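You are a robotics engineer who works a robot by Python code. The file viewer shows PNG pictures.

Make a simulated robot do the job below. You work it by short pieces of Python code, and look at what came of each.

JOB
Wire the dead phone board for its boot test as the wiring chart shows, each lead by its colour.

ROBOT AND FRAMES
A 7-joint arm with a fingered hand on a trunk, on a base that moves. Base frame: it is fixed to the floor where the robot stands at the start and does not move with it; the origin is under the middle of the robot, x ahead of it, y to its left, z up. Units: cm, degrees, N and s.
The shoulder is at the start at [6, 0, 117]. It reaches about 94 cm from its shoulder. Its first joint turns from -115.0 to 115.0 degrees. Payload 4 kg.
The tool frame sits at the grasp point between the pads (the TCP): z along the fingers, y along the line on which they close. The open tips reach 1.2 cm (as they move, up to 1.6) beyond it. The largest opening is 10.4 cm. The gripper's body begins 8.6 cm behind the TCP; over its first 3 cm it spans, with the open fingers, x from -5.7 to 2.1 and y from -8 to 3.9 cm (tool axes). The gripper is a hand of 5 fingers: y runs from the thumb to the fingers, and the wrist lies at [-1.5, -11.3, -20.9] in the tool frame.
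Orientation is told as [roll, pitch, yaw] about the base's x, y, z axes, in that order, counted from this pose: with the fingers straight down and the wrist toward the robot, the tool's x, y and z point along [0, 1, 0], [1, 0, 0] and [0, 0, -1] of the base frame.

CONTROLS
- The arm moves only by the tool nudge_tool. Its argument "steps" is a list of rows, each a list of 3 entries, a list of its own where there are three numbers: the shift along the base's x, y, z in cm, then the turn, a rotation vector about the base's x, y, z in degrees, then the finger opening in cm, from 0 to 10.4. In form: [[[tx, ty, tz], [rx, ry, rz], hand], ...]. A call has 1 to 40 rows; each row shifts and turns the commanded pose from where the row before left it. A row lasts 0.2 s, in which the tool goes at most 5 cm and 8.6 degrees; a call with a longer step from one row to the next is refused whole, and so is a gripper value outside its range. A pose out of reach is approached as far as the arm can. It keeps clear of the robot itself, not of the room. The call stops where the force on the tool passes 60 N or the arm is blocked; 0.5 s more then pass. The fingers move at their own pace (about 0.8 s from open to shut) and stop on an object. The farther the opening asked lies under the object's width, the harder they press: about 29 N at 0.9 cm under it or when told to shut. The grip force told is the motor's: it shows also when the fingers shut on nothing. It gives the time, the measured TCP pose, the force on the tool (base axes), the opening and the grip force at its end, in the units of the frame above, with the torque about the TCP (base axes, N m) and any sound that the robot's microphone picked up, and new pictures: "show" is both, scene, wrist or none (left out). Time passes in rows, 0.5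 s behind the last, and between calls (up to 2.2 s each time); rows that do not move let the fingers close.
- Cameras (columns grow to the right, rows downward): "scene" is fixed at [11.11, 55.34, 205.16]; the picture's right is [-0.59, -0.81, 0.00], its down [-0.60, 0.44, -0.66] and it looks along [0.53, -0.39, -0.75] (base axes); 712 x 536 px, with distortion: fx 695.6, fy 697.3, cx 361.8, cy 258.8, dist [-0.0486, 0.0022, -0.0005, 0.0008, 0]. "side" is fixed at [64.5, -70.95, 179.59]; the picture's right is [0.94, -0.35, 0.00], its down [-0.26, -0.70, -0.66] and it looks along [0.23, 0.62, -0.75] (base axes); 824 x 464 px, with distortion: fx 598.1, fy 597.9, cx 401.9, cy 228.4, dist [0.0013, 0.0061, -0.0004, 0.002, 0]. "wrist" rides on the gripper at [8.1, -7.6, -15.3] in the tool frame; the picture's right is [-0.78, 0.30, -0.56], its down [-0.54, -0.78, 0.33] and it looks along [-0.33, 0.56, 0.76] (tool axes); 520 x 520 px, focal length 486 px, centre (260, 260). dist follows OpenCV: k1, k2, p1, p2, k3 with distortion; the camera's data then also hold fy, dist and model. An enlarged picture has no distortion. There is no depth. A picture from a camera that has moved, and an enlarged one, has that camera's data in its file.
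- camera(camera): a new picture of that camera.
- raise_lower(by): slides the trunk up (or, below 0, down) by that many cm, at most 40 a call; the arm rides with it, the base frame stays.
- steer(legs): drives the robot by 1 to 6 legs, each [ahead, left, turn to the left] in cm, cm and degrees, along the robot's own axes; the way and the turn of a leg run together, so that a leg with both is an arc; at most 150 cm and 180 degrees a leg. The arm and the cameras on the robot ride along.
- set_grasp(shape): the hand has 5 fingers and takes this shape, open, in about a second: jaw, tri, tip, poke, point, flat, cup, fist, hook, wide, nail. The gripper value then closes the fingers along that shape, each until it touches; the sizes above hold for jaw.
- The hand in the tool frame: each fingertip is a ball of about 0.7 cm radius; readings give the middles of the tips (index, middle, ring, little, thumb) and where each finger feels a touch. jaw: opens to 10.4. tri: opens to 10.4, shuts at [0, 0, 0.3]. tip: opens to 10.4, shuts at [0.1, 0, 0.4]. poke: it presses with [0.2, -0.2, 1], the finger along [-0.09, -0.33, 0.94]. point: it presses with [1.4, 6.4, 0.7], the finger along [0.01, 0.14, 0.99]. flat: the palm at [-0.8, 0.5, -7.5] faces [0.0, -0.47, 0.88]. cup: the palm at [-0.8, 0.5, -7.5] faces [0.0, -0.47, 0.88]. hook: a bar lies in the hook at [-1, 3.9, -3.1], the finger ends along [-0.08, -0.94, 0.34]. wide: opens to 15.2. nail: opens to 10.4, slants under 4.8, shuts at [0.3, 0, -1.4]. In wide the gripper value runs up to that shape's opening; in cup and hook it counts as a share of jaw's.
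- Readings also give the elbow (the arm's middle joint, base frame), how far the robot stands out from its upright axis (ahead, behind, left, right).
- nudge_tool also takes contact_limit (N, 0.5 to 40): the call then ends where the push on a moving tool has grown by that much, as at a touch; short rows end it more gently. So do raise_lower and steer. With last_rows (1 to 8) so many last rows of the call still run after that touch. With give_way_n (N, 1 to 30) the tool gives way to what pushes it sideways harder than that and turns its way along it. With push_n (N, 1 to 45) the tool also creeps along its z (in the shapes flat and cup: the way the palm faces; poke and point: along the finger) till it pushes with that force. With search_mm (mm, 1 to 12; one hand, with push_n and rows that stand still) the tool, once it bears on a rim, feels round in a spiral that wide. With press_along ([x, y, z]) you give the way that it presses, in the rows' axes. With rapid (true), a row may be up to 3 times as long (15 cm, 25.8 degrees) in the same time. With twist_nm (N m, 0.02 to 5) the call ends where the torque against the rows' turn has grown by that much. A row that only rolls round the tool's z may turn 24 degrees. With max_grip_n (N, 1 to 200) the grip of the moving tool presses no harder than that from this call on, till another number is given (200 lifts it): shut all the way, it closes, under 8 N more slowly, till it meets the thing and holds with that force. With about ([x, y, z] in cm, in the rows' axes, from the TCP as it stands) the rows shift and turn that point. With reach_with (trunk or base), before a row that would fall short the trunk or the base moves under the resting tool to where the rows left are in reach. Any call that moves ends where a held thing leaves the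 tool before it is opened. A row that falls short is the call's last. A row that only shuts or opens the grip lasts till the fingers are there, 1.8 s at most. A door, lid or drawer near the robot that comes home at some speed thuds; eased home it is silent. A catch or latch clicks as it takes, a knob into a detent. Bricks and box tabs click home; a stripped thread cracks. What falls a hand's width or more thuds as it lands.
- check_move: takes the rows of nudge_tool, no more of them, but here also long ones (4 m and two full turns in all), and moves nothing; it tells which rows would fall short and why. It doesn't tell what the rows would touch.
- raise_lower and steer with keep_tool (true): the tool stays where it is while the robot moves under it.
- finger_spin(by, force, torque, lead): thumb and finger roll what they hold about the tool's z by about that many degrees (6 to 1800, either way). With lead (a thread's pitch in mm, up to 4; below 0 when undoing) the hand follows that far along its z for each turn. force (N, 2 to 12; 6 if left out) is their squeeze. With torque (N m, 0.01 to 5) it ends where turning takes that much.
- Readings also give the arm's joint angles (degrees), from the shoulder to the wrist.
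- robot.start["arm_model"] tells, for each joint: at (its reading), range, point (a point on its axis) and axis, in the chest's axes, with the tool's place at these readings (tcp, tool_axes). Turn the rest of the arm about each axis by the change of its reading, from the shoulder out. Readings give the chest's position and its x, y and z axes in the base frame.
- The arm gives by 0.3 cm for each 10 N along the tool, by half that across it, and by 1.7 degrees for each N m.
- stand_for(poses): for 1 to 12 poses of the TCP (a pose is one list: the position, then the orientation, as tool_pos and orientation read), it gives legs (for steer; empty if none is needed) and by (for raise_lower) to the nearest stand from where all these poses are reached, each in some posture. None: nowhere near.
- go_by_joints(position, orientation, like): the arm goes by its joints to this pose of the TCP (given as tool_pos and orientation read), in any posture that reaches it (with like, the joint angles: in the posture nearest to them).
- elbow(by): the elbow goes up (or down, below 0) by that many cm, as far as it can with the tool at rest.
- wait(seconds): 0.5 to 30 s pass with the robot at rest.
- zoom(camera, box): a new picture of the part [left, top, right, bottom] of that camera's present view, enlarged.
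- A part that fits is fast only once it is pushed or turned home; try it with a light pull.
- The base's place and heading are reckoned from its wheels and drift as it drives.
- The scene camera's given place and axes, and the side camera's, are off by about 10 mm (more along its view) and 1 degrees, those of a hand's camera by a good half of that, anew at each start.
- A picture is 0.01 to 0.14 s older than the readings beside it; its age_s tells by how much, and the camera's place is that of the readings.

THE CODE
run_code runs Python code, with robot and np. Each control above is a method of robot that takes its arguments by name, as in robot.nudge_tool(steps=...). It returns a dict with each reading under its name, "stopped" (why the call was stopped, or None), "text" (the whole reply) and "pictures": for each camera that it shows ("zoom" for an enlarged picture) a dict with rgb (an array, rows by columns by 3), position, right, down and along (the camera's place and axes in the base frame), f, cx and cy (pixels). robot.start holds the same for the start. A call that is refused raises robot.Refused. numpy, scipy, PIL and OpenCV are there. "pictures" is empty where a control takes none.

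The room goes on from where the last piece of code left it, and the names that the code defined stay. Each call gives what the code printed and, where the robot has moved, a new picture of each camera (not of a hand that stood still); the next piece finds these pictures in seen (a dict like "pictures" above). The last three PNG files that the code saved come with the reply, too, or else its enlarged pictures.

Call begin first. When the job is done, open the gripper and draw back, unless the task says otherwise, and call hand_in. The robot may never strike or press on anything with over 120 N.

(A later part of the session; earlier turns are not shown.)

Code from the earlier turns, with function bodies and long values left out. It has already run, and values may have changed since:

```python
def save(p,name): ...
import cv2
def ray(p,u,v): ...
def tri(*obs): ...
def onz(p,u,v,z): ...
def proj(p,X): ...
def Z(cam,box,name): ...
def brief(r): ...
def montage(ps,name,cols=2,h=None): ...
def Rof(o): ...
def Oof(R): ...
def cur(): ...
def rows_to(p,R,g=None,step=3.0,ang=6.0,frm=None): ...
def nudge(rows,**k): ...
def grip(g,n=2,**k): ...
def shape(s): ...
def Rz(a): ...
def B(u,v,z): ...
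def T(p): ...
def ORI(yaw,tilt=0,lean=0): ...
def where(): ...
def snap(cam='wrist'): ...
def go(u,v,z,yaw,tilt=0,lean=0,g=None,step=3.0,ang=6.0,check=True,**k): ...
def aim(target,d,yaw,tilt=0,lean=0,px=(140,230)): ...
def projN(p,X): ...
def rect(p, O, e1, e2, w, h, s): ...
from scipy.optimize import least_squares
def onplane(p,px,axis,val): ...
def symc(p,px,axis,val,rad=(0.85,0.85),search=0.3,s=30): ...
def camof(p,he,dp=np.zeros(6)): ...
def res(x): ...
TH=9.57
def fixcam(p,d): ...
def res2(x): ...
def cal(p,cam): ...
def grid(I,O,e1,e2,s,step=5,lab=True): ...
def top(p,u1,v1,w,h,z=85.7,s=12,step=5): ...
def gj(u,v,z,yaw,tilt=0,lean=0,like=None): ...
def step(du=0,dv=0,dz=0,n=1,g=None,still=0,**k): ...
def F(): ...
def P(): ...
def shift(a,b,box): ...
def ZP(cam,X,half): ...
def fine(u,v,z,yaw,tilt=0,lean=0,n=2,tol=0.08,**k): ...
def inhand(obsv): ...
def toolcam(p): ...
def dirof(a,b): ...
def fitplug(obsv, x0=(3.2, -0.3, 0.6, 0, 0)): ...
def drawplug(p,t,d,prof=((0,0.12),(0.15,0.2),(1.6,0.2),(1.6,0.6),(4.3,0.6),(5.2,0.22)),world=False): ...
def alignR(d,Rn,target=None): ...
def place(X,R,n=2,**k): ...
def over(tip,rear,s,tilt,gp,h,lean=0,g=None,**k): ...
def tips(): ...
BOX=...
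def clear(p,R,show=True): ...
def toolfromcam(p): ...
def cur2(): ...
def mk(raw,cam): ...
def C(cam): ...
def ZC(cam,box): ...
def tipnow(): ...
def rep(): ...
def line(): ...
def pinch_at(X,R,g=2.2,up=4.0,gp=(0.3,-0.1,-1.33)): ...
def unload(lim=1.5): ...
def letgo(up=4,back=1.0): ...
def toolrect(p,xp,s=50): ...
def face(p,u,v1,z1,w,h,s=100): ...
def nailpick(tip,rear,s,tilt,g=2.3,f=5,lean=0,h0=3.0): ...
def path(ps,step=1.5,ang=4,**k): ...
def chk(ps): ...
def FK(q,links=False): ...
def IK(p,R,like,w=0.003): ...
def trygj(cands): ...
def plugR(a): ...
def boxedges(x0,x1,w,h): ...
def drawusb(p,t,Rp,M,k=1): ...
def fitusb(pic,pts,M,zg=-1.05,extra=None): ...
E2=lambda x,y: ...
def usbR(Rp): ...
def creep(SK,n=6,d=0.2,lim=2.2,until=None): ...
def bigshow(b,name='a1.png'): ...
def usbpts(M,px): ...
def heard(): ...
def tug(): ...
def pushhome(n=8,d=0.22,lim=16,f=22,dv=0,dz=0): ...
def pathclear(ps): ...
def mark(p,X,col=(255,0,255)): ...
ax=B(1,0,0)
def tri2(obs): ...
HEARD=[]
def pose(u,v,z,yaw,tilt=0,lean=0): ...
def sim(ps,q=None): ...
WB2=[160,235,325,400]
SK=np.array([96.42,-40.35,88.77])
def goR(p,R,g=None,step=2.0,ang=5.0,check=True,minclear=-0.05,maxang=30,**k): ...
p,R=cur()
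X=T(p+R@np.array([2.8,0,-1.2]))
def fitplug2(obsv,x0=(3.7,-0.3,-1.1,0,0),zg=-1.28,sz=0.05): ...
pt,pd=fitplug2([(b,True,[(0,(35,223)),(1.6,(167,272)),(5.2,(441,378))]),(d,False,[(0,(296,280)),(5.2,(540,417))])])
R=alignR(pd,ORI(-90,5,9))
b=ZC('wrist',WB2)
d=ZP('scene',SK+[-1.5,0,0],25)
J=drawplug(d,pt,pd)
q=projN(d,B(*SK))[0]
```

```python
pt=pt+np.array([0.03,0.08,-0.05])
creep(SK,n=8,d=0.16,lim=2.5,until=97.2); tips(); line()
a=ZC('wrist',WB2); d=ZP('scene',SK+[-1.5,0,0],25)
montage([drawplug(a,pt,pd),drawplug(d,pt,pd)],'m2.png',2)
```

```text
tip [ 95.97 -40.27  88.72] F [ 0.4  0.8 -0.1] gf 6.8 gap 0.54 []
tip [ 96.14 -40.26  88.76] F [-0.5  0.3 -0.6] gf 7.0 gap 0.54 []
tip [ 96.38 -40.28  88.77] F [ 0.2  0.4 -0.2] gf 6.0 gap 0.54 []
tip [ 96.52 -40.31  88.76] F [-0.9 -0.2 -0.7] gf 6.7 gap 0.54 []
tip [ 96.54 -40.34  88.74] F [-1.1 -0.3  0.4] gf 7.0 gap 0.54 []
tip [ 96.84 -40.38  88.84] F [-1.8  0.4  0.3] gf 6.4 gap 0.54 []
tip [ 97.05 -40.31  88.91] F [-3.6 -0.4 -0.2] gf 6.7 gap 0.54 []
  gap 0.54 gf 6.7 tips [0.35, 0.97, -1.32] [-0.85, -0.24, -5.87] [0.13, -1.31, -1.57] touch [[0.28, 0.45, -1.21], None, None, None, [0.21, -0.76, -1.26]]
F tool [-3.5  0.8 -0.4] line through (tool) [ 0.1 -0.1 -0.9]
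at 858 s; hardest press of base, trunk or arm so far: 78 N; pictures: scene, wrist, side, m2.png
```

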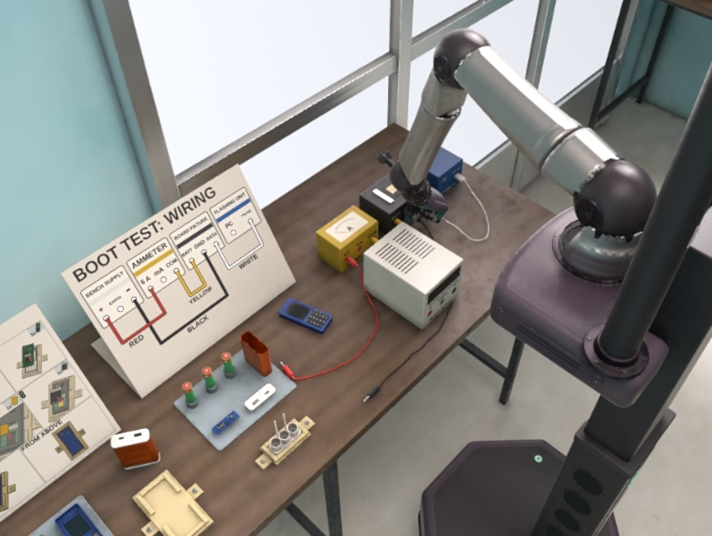

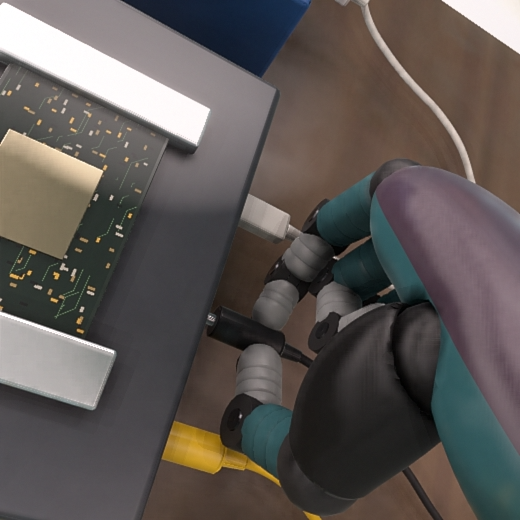

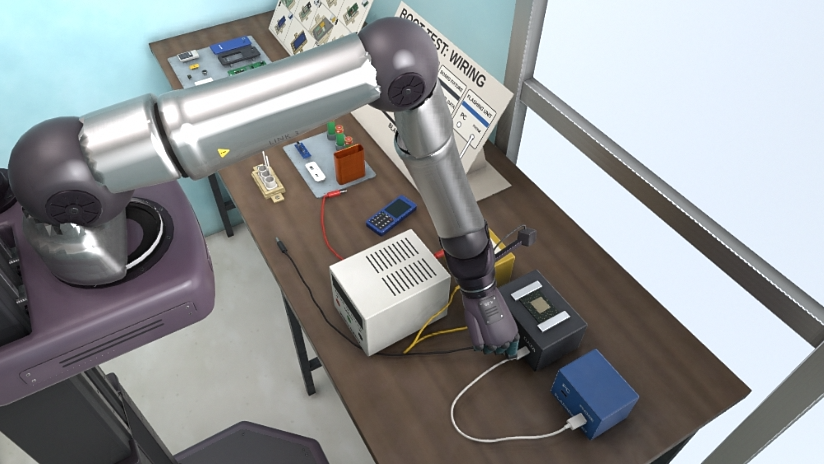

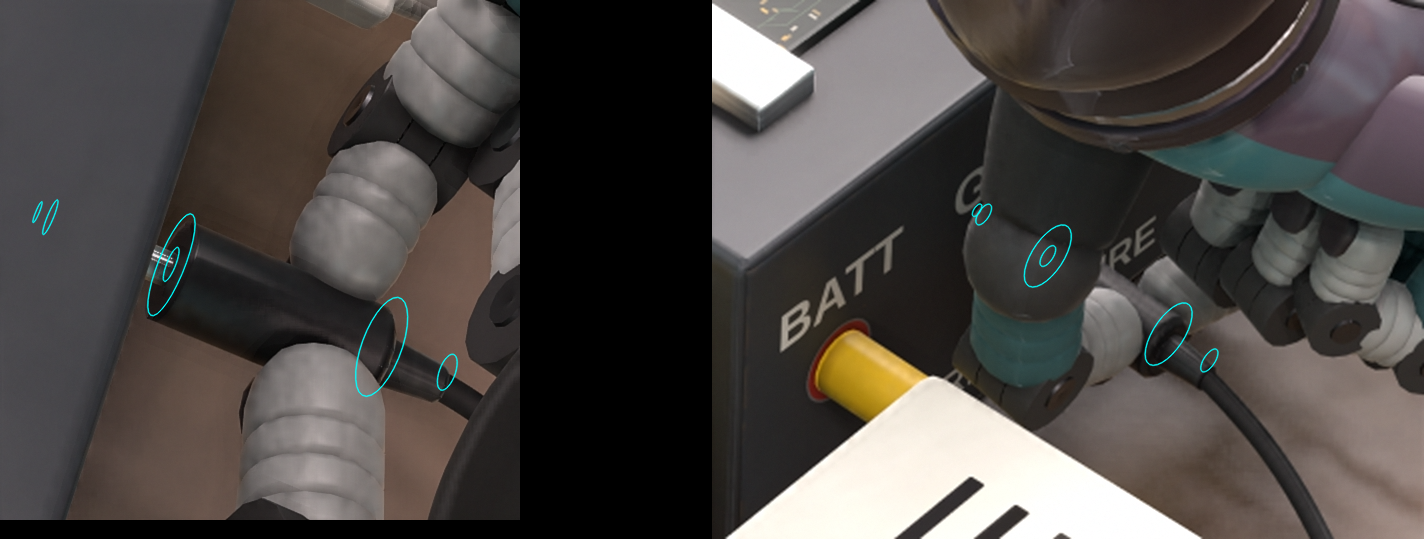

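```python
def pushhome2(n=10,d=0.2,lim=19,f=24,dv=0,dz=0,hd=0,dzz=0):
    n0=len(HEARD); c,s=np.cos(np.radians(hd)),np.sin(np.radians(hd))
    step(dv=dv,dz=dz,du=0.1,max_grip_n=f)
    for i in range(n):
        if len(HEARD)>n0: break
        r=step(du=d*c,dv=d*s,dz=dzz,still=1); rep()
        if r['stopped'] or F()[0]<-lim: break
    tips(); line(); return HEARD[n0:]
print(pushhome2(n=10,d=0.2,lim=19,f=24,dv=0.05))
a=ZC('wrist',WB2); d=ZP('scene',SK+[-1.5,0,0],25)
montage([drawplug(a,B(*(SK+[1.6,0,0])),ax,world=True),drawplug(d,B(*(SK+[1.6,0,0])),ax,world=True)],'m2.png',2)
```

```text
tip [ 97.28 -40.29  88.81] F [-4.5  0.8 -0.4] gf 24.0 gap 0.39 []
tip [ 97.53 -40.2   88.82] F [-4.2 -0.   0.4] gf 23.7 gap 0.39 []
tip [ 97.48 -40.25  88.91] F [-7.6 -0.2  1.3] gf 24.0 gap 0.39 []
tip [ 97.72 -40.26  88.87] F [-9.  -0.3  0.4] gf 23.9 gap 0.39 []
tip [ 97.79 -40.33  88.89] F [-10.5  -0.3   1.6] gf 24.1 gap 0.39 []
tip [ 97.87 -40.4   88.84] F [-11.8  -0.3   3.3] gf 23.6 gap 0.39 []
>> nudge_tool heard: snap
tip [ 98.28 -40.33  88.87] F [-10.   -0.8   2. ] gf 24.1 gap 0.38 ['heard: snap']
  gap 0.38 gf 24.1 tips [0.36, 0.81, -1.22] [-0.88, -0.25, -5.85] [0.01, -1.07, -1.57] touch [[0.18, 0.41, -1.24], None, None, None, [0.2, -0.69, -1.17]]
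F tool [-9.4  1.5 -3.5] line through (tool) [ 0.5  0.2 -1.2]
[('nudge_tool', 862.7, 'heard: snap')]
at 863 s; hardest press of base, trunk or arm so far: 78 N; pictures: scene, wrist, side, m2.png
```

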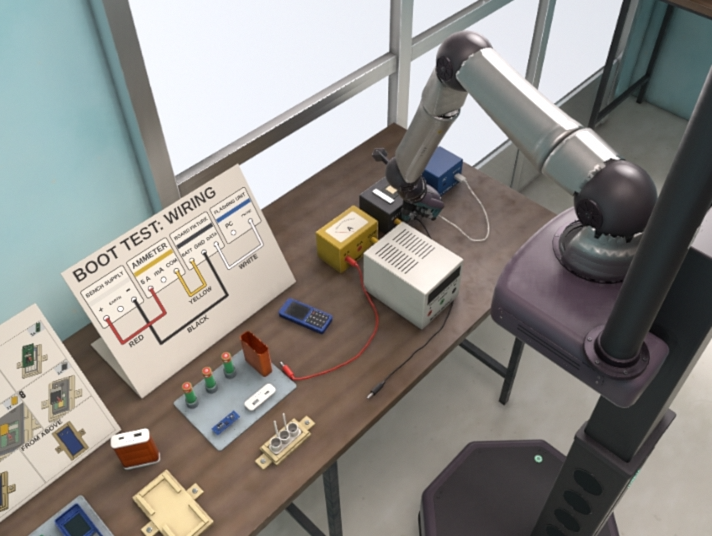

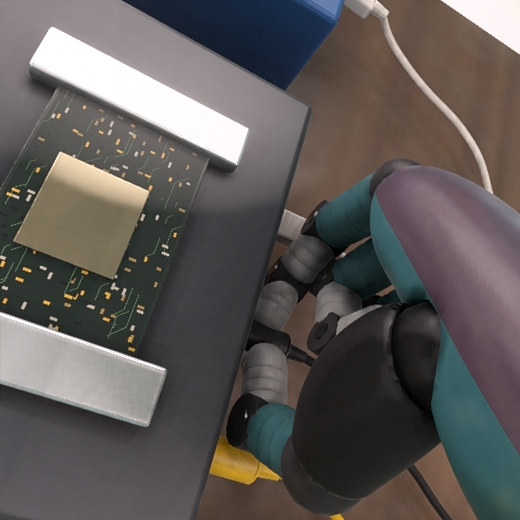

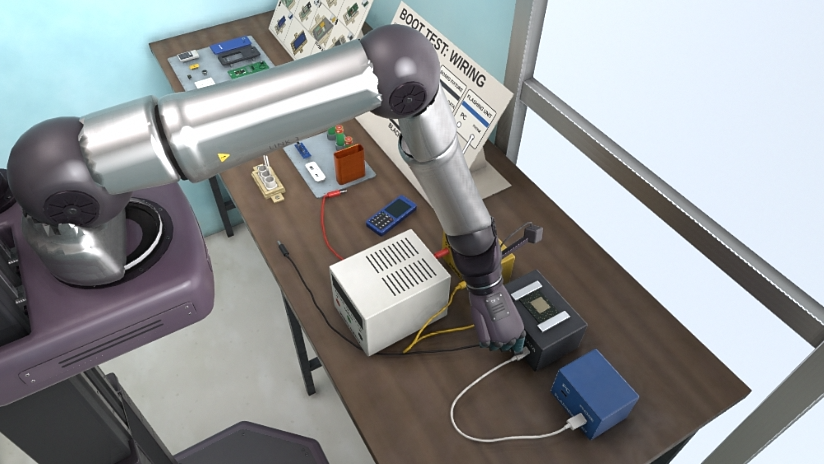

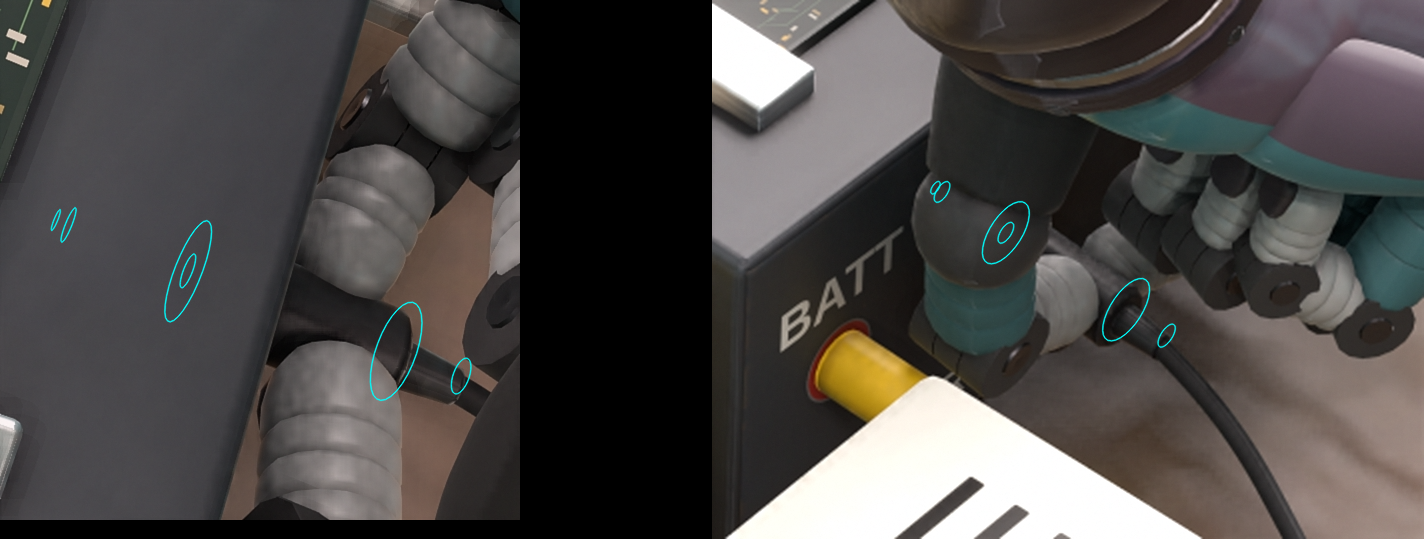

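```python
tug(); unload()
grip(1.5,max_grip_n=5); tips(); print(F()); p,R=cur()
r=goR(p-R[:,2]*4+B(-0.3,0,0),R,step=1.0,minclear=-0.3,contact_limit=6); where()
ps=[(92,-40,104,-90,5,10)]
if pathclear(ps)>0.5 and chk(ps): path(ps,step=2.5)
d=ZP('scene',SK+[-1.5,0,0],35); e=ZP('side',SK+[-2,0,0],50)
montage([drawplug(d,B(*(SK+[1.6,0,0])),ax,world=True),e],'m2.png',2)
```

```text
pull [ 3.2 -1.1  0.6] [ 94.41 -40.18  87.53]
unloaded [ 2.  -0.7 -1.1]
  gap 1.34 gf 0.1 tips [0.28, 1.31, -1.4] [-0.88, -0.25, -5.85] [0.24, -1.61, -1.56] touch [[0.25, 4.12, -2.01], None, None, None, None]
[0.  2.4 0.6]
uvz [ 93.49 -40.82  91.5 ] yaw -96.3 tilt 7.3 yz -0.160 F [-0.5  0.3  0.3] gap 1.52 gf 0.2 stop None J [13.3, 74.6, 3.3, 84.4, 107.9, -31.9, -26.6]
(92, -40, 104, -90, 5, 10) 1.7
[(92, -40, 104, -90, 5, 10)] 5 every row is in reach
uvz [ 91.9  -39.95 103.86] yaw -89.5 tilt 5.0 yz -0.168 F [-0.5 -0.6  0.7] gap 1.52 gf 0.0 stop None J [18.2, 54.6, 9.2, 98.1, 112.6, -36.0, -42.6]
  gap 1.52 gf 0.0 tips [0.23, 1.47, -1.36] [-0.79, -0.42, -4.68] [0.24, -1.61, -1.56] touch None
at 874 s; hardest press of base, trunk or arm so far: 78 N; pictures: scene, wrist, side, m2.png
```

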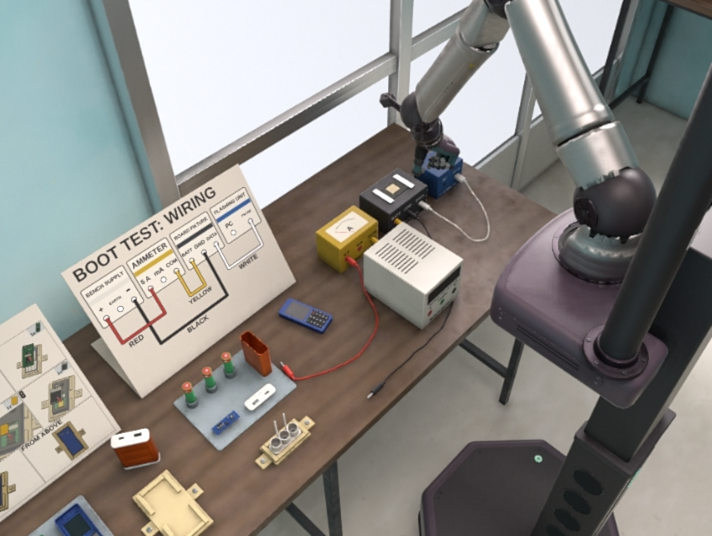

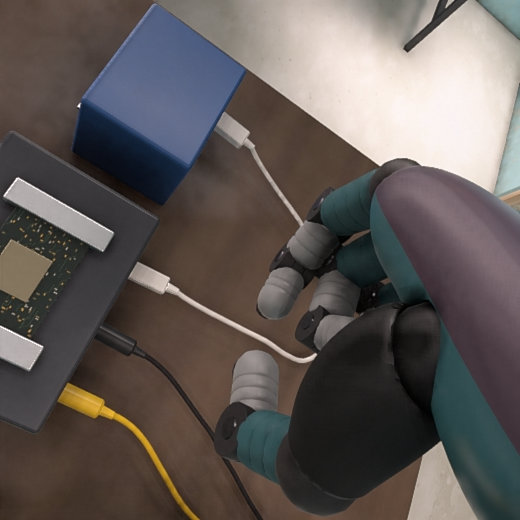

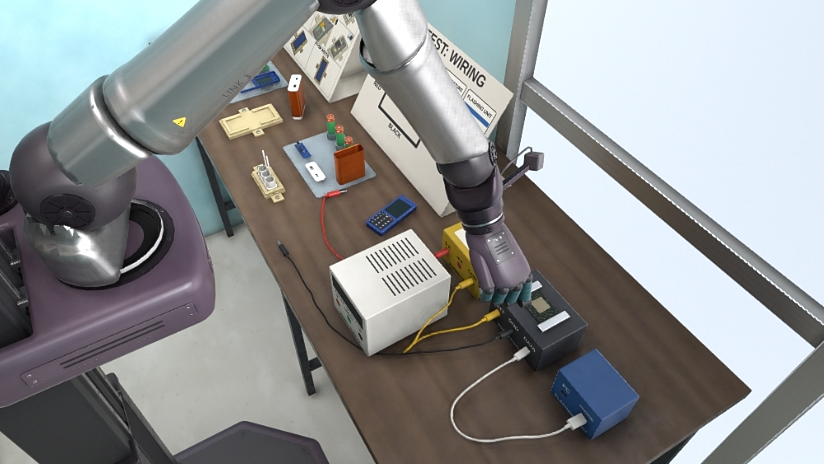

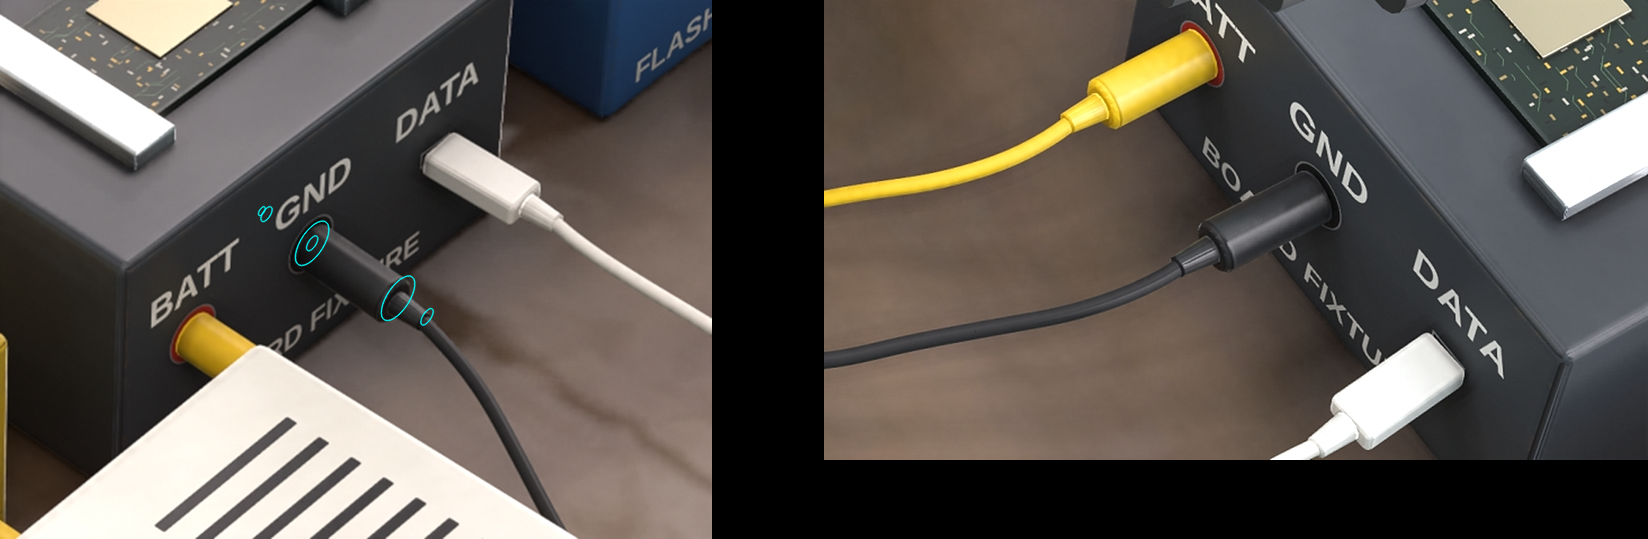

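```python
a=ZP('scene',(76,0,86),90); e=ZP('side',(76,0,86),90)
montage([top(a,94,20,40,30,z=85.6,s=22,step=2),top(e,94,20,40,30,z=85.6,s=22,step=2)],'m1.png',2)
sa=ZP('scene',(72.6,-24.3,90),35); se=ZP('side',(72.6,-24.3,90),50)
montage([sa,se],'m2.png',2)
```

```text
at 874 s; hardest press of base, trunk or arm so far: 78 N; pictures: m1.png, m2.png
```

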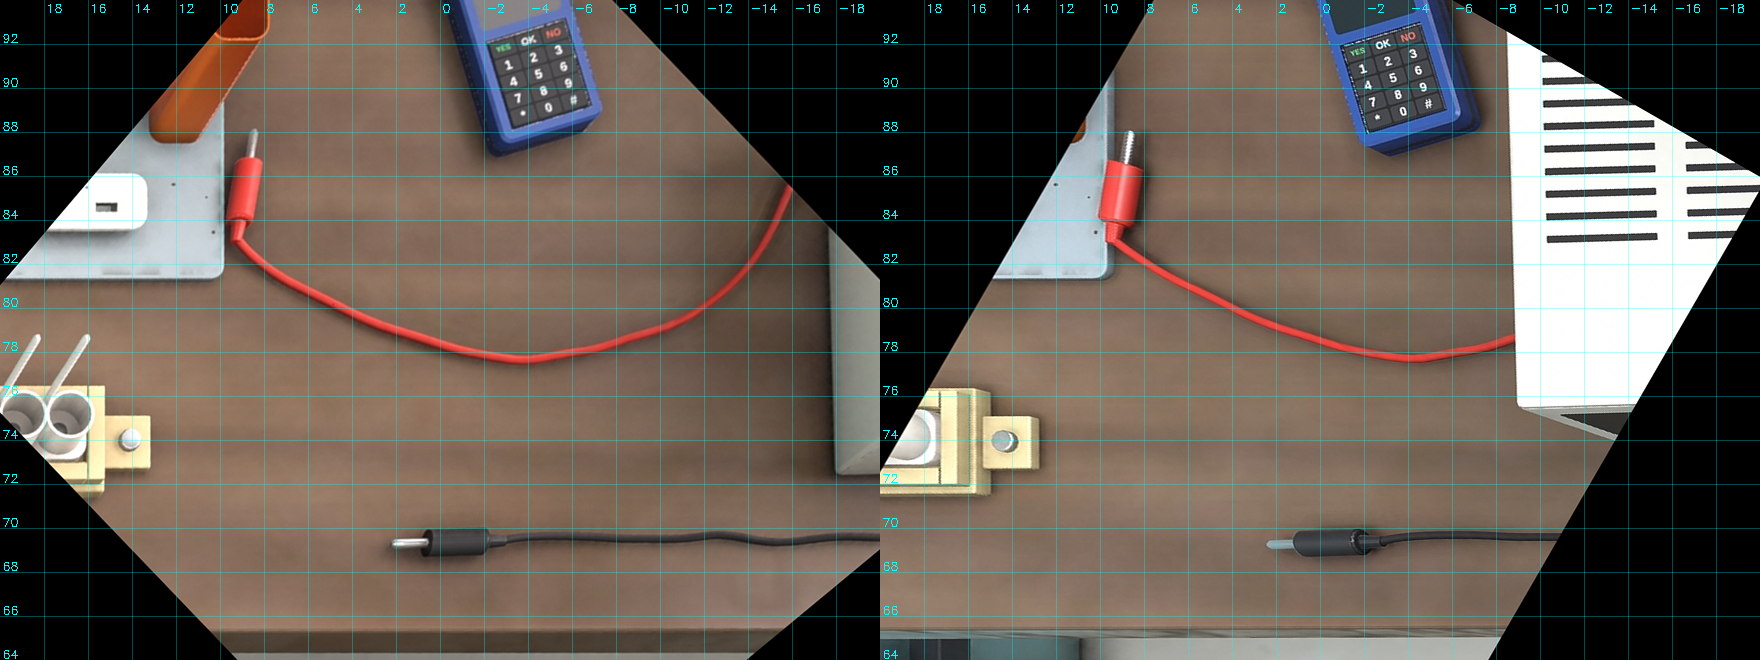

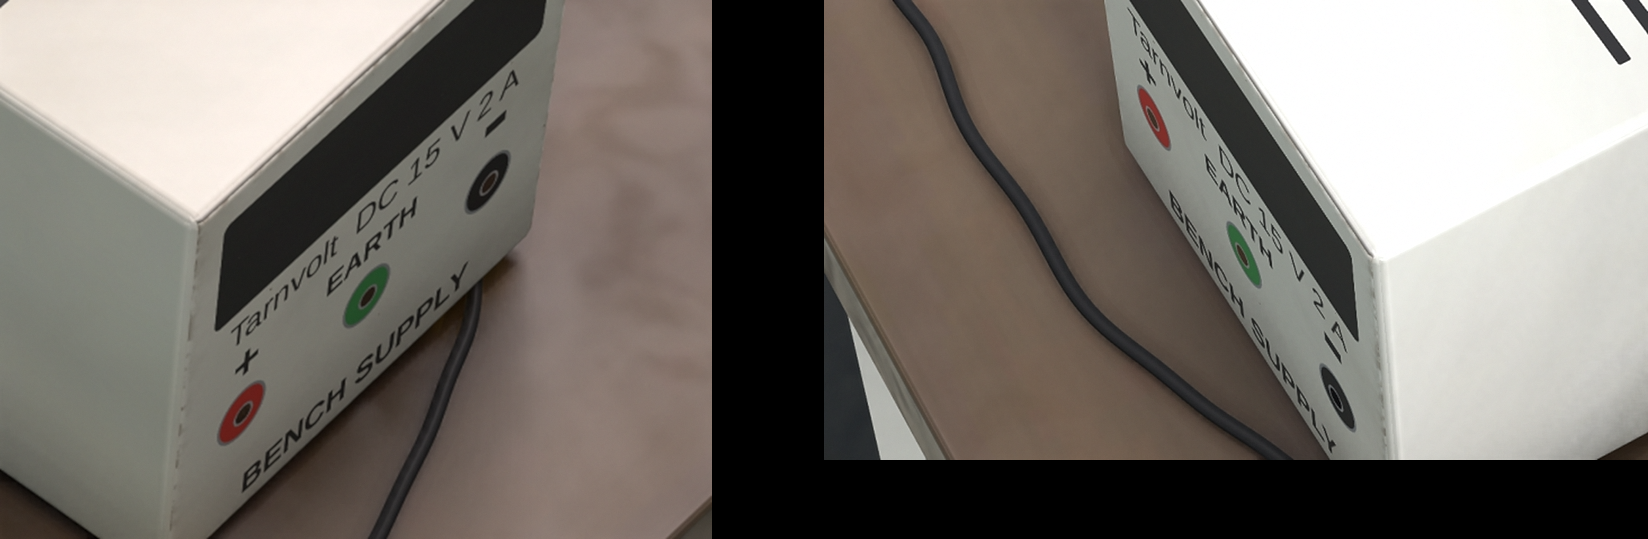

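```python
for n,p1,p2 in (('+',(242,413),(329,118)),('E',(367,295),(419,255)),('-',(488,182),(512,397))): print(n,tri2([(sa,p1),(se,p2)]))
BOX['tray']=[(81.4,98),(9.7,30),(85,85.6)]; BOX['chg']=[(83.4,86.3),(13.3,20),(85,87.3)]
ps=[(84,-15,106,-70,5,10),(74,-3,100,-25,6,5),(69.5,-1,91.5,0,7,1)]
sim(ps)
if pathclear(ps)>0.5 and chk(ps):
    grip(2.3); path(ps,step=2.5,ang=5)
    X=(69.4,0,85.63)
    a=ZP('wrist',X,90); d=ZP('scene',X,35)
    montage([top(p_,74,7,14,10,z=85.63,s=45,step=1) for p_ in (a,d)],'m2.png',2)
```

```text
+ (array([ 72.42, -20.17,  89.26]), np.float64(0.7))
E (array([ 72.55, -24.39,  89.26]), np.float64(0.7))
- (array([ 72.65, -28.56,  89.27]), np.float64(0.9))
(84, -15, 106, -70, 5, 10) [ -9.  47.  17. 115. 107. -42. -22.] 0.0 [ 69.92 -20.09 160.54]
(74, -3, 100, -25, 6, 5) [-29.  58.  19. 124.  64. -47.  -0.] 0.0 [ 70.44  -9.43 155.19]
(69.5, -1, 91.5, 0, 7, 1) [-35.  77.  15. 122.  33. -60.   9.] 0.0 [ 72.51  -4.43 144.35]
(84, -15, 106, -70, 5, 10) 7.6
(74, -3, 100, -25, 6, 5) 7.9
(69.5, -1, 91.5, 0, 7, 1) 9.1
[(84, -15, 106, -70, 5, 10), (74, -3, 100, -25, 6, 5), (69.5, -1, 91.5, 0, 7, 1)] 22 every row is in reach
uvz [69.5  -1.08 91.55] yaw 0.7 tilt 7.1 yz -0.019 F [0.3 0.7 0.1] gap 2.26 gf 0.0 stop None J [-36.2, 77.4, 12.9, 122.1, 32.0, -59.3, 10.8]
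  gap 2.26 gf 0.0 tips [0.18, 1.98, -1.49] [-0.84, -0.3, -4.69] [0.29, -1.91, -1.51] touch None
at 882 s; hardest press of base, trunk or arm so far: 78 N; pictures: scene, wrist, side, m2.png
```

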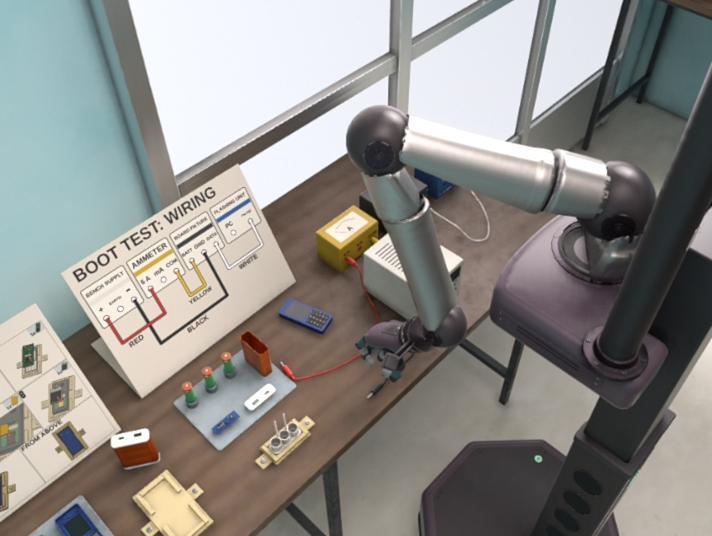

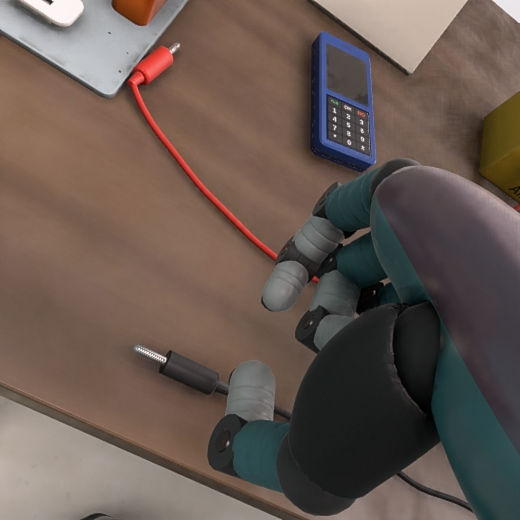

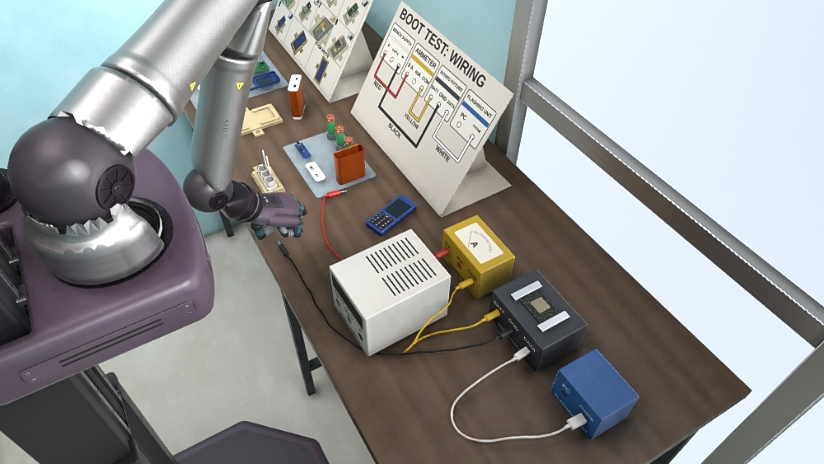

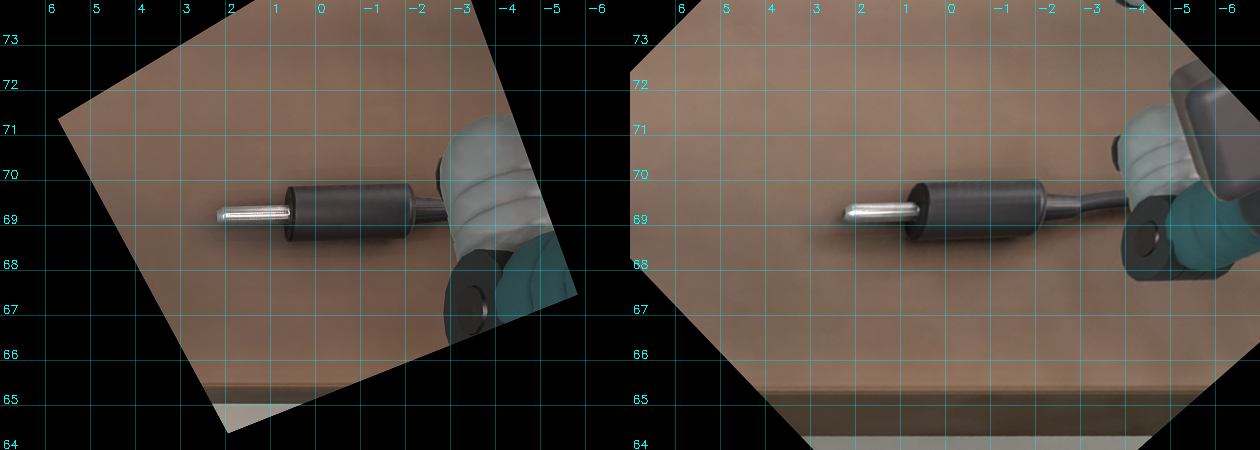

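```python
SKP=np.array([72.42,-20.17,89.26]); SKM=np.array([72.65,-28.56,89.27]); HD=1.57
axs=B(np.cos(np.radians(HD)),np.sin(np.radians(HD)),0)
o=nailpick((69.25,2.22),(69.4,-3.0),3.4,11,g=2.2,f=5,lean=0)
where()
if o:
    grip(0,n=1,max_grip_n=6.5)
    ps=[(69.5,-2,90,0,11,2)]
    if chk(ps): path(ps,step=1,ang=3)
    b=ZC('wrist',WB2); p,R=cur(); X=T(p+R@np.array([1.8,0,-1.2])); d=ZP('scene',X,25); e=ZP('side',X,35)
    montage([b,d,e],'m1.png',2)
```

```text
uvz [69.2  -1.24 84.41] yaw 2.1 tilt 11.0 yz -0.009 F [-0.7 -0.5  0.5] gap 2.28 gf 0.1 stop None J [-35.0, 91.2, 10.5, 112.6, 22.0, -63.9, 16.3]
  gap 2.28 gf 0.1 tips [0.18, 1.98, -1.49] [-0.84, -0.3, -4.69] [0.29, -1.91, -1.51] touch None
  gap 0.7 gf 4.9 tips [0.36, 0.83, -1.35] [-0.78, -0.29, -5.44] [0.31, -1.33, -1.56] touch [[0.33, 0.58, -1.19], None, None, None, [0.16, -0.66, -1.37]]
  gap 0.62 gf 4.8 tips [0.38, 0.88, -1.19] [-0.7, -0.19, -5.7] [0.09, -1.35, -1.59] touch [[0.36, 0.4, -1.3], None, None, None, [0.25, -0.77, -1.37]]
uvz [69.18 -1.33 85.81] yaw 2.0 tilt 11.0 yz -0.009 F [ 0.1  0.1 -0.4] gap 0.62 gf 4.8 stop None J [-34.8, 88.9, 10.8, 114.8, 22.4, -63.9, 16.0]
[(69.5, -2, 90, 0, 11, 2)] 2 every row is in reach
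uvz [69.62 -2.04 89.99] yaw 0.1 tilt 10.7 yz -0.033 F [-0.3  0.2 -0.3] gap 0.59 gf 6.9 stop None J [-32.8, 81.0, 11.6, 121.5, 24.2, -61.3, 15.6]
  gap 0.59 gf 6.9 tips [0.37, 1.01, -1.28] [-0.77, -0.2, -5.88] [0.24, -1.3, -1.49] touch [[0.42, 0.47, -1.27], None, None, None, [0.3, -0.71, -1.44]]
at 892 s; hardest press of base, trunk or arm so far: 78 N; pictures: scene, wrist, side, m1.png
```

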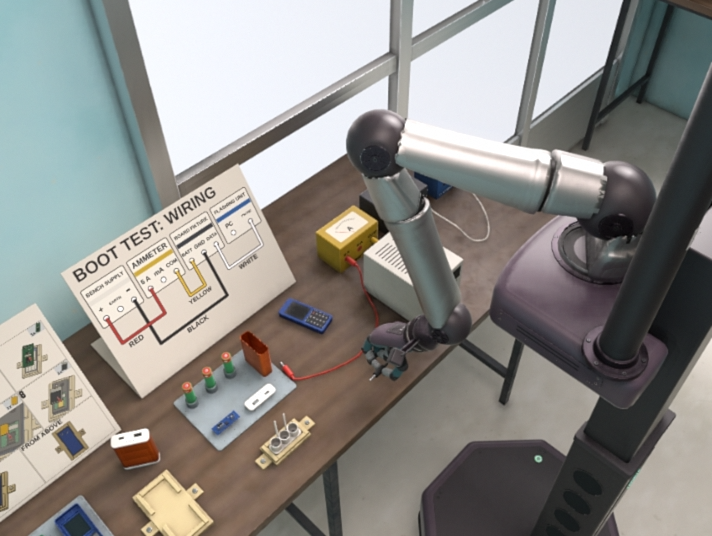

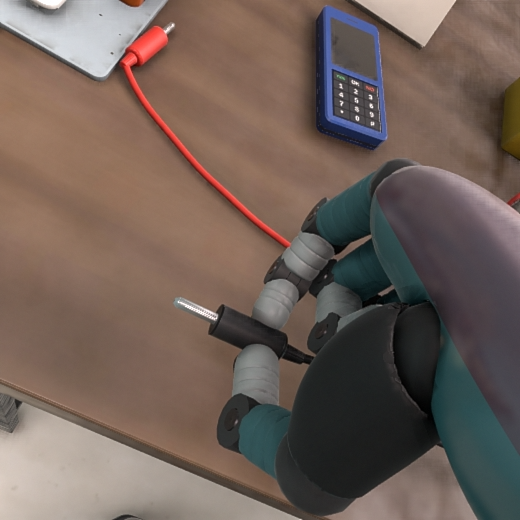

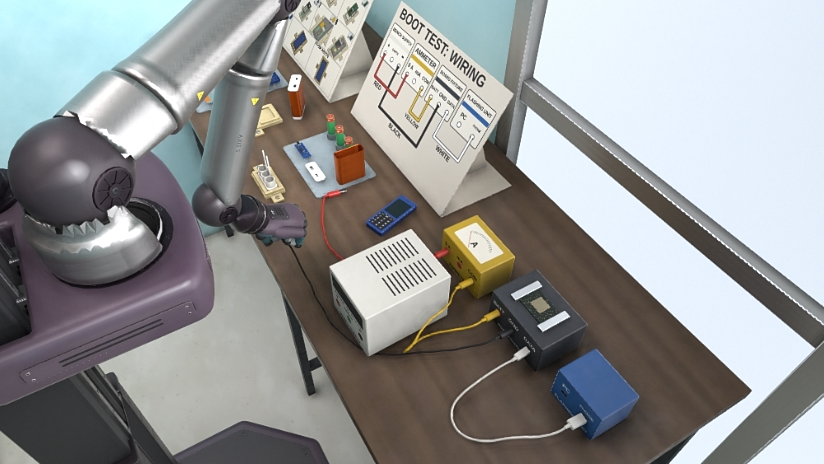

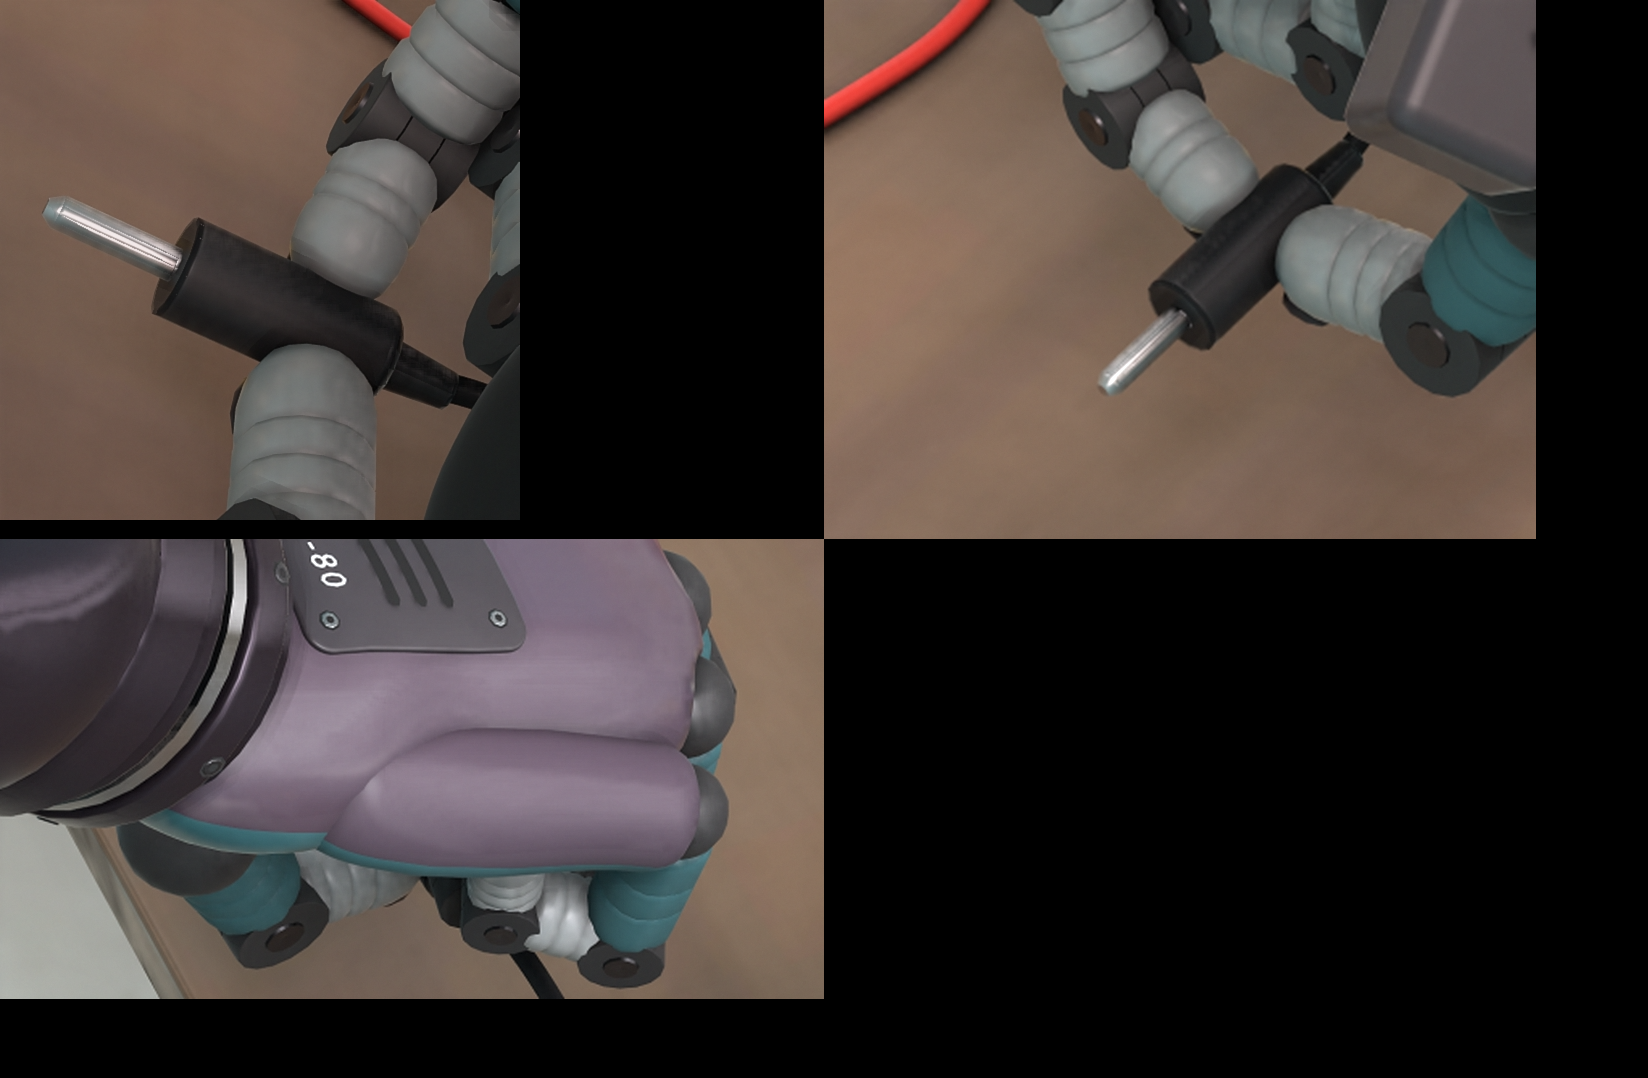

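```python
pt,pd=fitplug2([(b,True,[(0,(45,208)),(1.6,(175,264)),(5.2,(452,391))]),(d,False,[(0,(279,389)),(1.6,(358,316)),(5.2,(529,151))])],sz=0.1)
ps=[(69.5,-5,96,-40,8,6),(67,-13,99,-85,4,8),(66.5,-24,99,-100,2,6)]
sim(ps)
if pathclear(ps)>0.9 and chk(ps): path(ps,step=1,ang=3)
```

```text
tip [ 3.67 -0.35 -0.68] ang [-1.9 10.3] grip [ 0.3  -0.23 -1.29] off [-0.    0.01 -0.08 -0.06] res 0.7
(69.5, -5, 96, -40, 8, 6) [-28.  69.  24. 125.  65. -57.  17.] 0.0 [ 73.37  -8.39 149.23]
(67, -13, 99, -85, 4, 8) [-14.  64.  30. 127.  94. -54.  27.] 0.0 [ 75.09 -16.14 152.11]
(66.5, -24, 99, -100, 2, 6) [ -0.  62.  21. 132.  90. -47.  28.] 0.0 [ 75.47 -23.73 153.33]
(69.5, -5, 96, -40, 8, 6) 6.9
(67, -13, 99, -85, 4, 8) 4.2
(66.5, -24, 99, -100, 2, 6) 4.8
[(69.5, -5, 96, -40, 8, 6), (67, -13, 99, -85, 4, 8), (66.5, -24, 99, -100, 2, 6)] 19 every row is in reach
uvz [ 66.51 -24.09  99.02] yaw -99.8 tilt 2.3 yz -0.105 F [-0.   1.1  0.2] gap 0.59 gf 6.7 stop None J [-0.3, 61.5, 20.4, 132.8, 89.8, -47.0, 28.6]
  gap 0.59 gf 6.7 tips [0.41, 0.89, -1.42] [-0.77, -0.2, -5.88] [0.24, -1.3, -1.49] touch [[0.24, 0.45, -1.27], None, None, None, [0.25, -0.7, -1.42]]
at 902 s; hardest press of base, trunk or arm so far: 78 N; pictures: scene, wrist, side
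```

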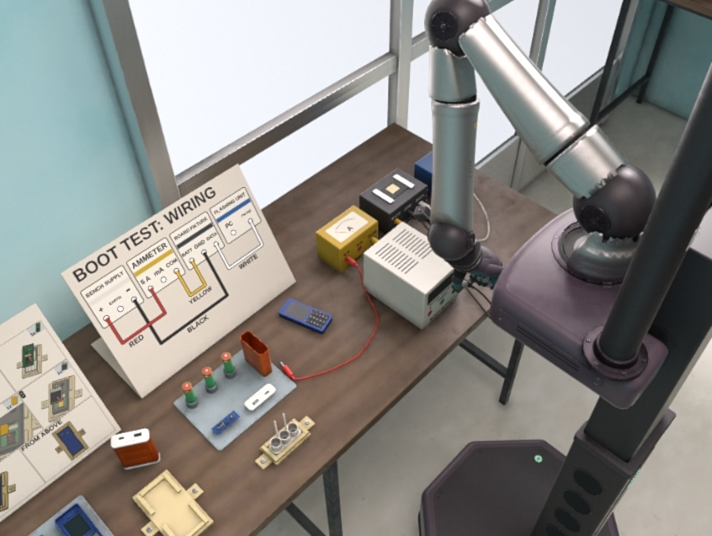

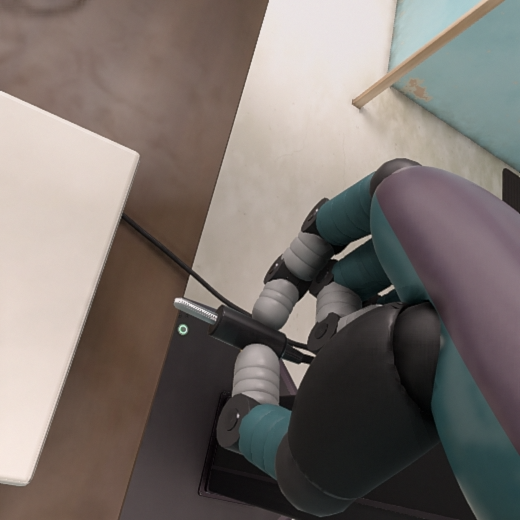

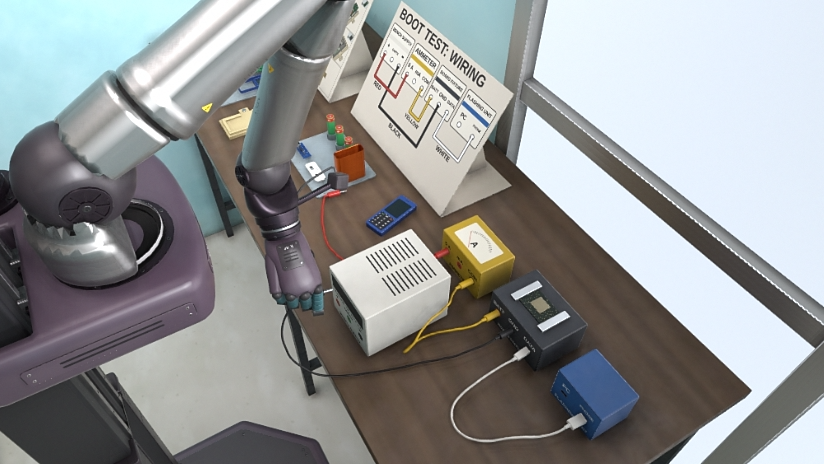

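```python
SK=SKM.copy(); AX=np.array([np.cos(np.radians(HD)),np.sin(np.radians(HD)),0])
pt=pt+np.array([0,-0.1,0]); pd=pd+np.array([0,-0.03,0]); pd/=np.linalg.norm(pd)
R=alignR(pd,ORI(-90,8,8),axs); print((Rz(-TH)@R).round(2)); clear(B(*(SK+1.6*AX))-R@pt,R)
r=goR(B(*(SK-2.5*AX+[0,-3,5]))-R@pt,R,step=1,ang=3); where()
if r and not r['stopped']: r=goR(B(*(SK-2.0*AX))-R@pt,R,step=1,ang=3,contact_limit=5); where()
b=ZC('wrist',WB2); p,R_=cur(); X=T(p+R_@np.array([2.8,0,-1.2])); d=ZP('scene',X,25); e=ZP('side',X,35)
def mark(I,p_,X):
    I=np.asarray(I['rgb'] if isinstance(I,dict) else I).astype(np.uint8).copy(); q=projN(p_,B(*X))[0]; cv2.drawMarker(I,(int(q[0]),int(q[1])),(255,0,255),cv2.MARKER_CROSS,15,1); return I
montage([mark(drawplug(x,pt,pd),x,SK) for x in (b,d,e)],'m1.png',2)
```

```text
[[ 0.98 -0.04  0.17]
 [-0.06 -0.99  0.13]
 [ 0.17 -0.14 -0.98]]
clear {'sup': (0.7, 7)}
uvz [ 66.47 -31.89  92.9 ] yaw -92.5 tilt 9.1 yz -0.143 F [ 0.5 -0.3  0.3] gap 0.59 gf 6.8 stop None J [8.0, 75.9, 6.8, 132.6, 47.3, -50.8, 51.4]
uvz [ 67.12 -28.7   87.83] yaw -91.9 tilt 9.9 yz -0.141 F [-0.5  0.6 -0.5] gap 0.59 gf 7.2 stop None J [3.6, 85.2, 9.7, 124.5, 50.8, -53.3, 52.6]
at 908 s; hardest press of base, trunk or arm so far: 78 N; pictures: scene, wrist, side, m1.png
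```

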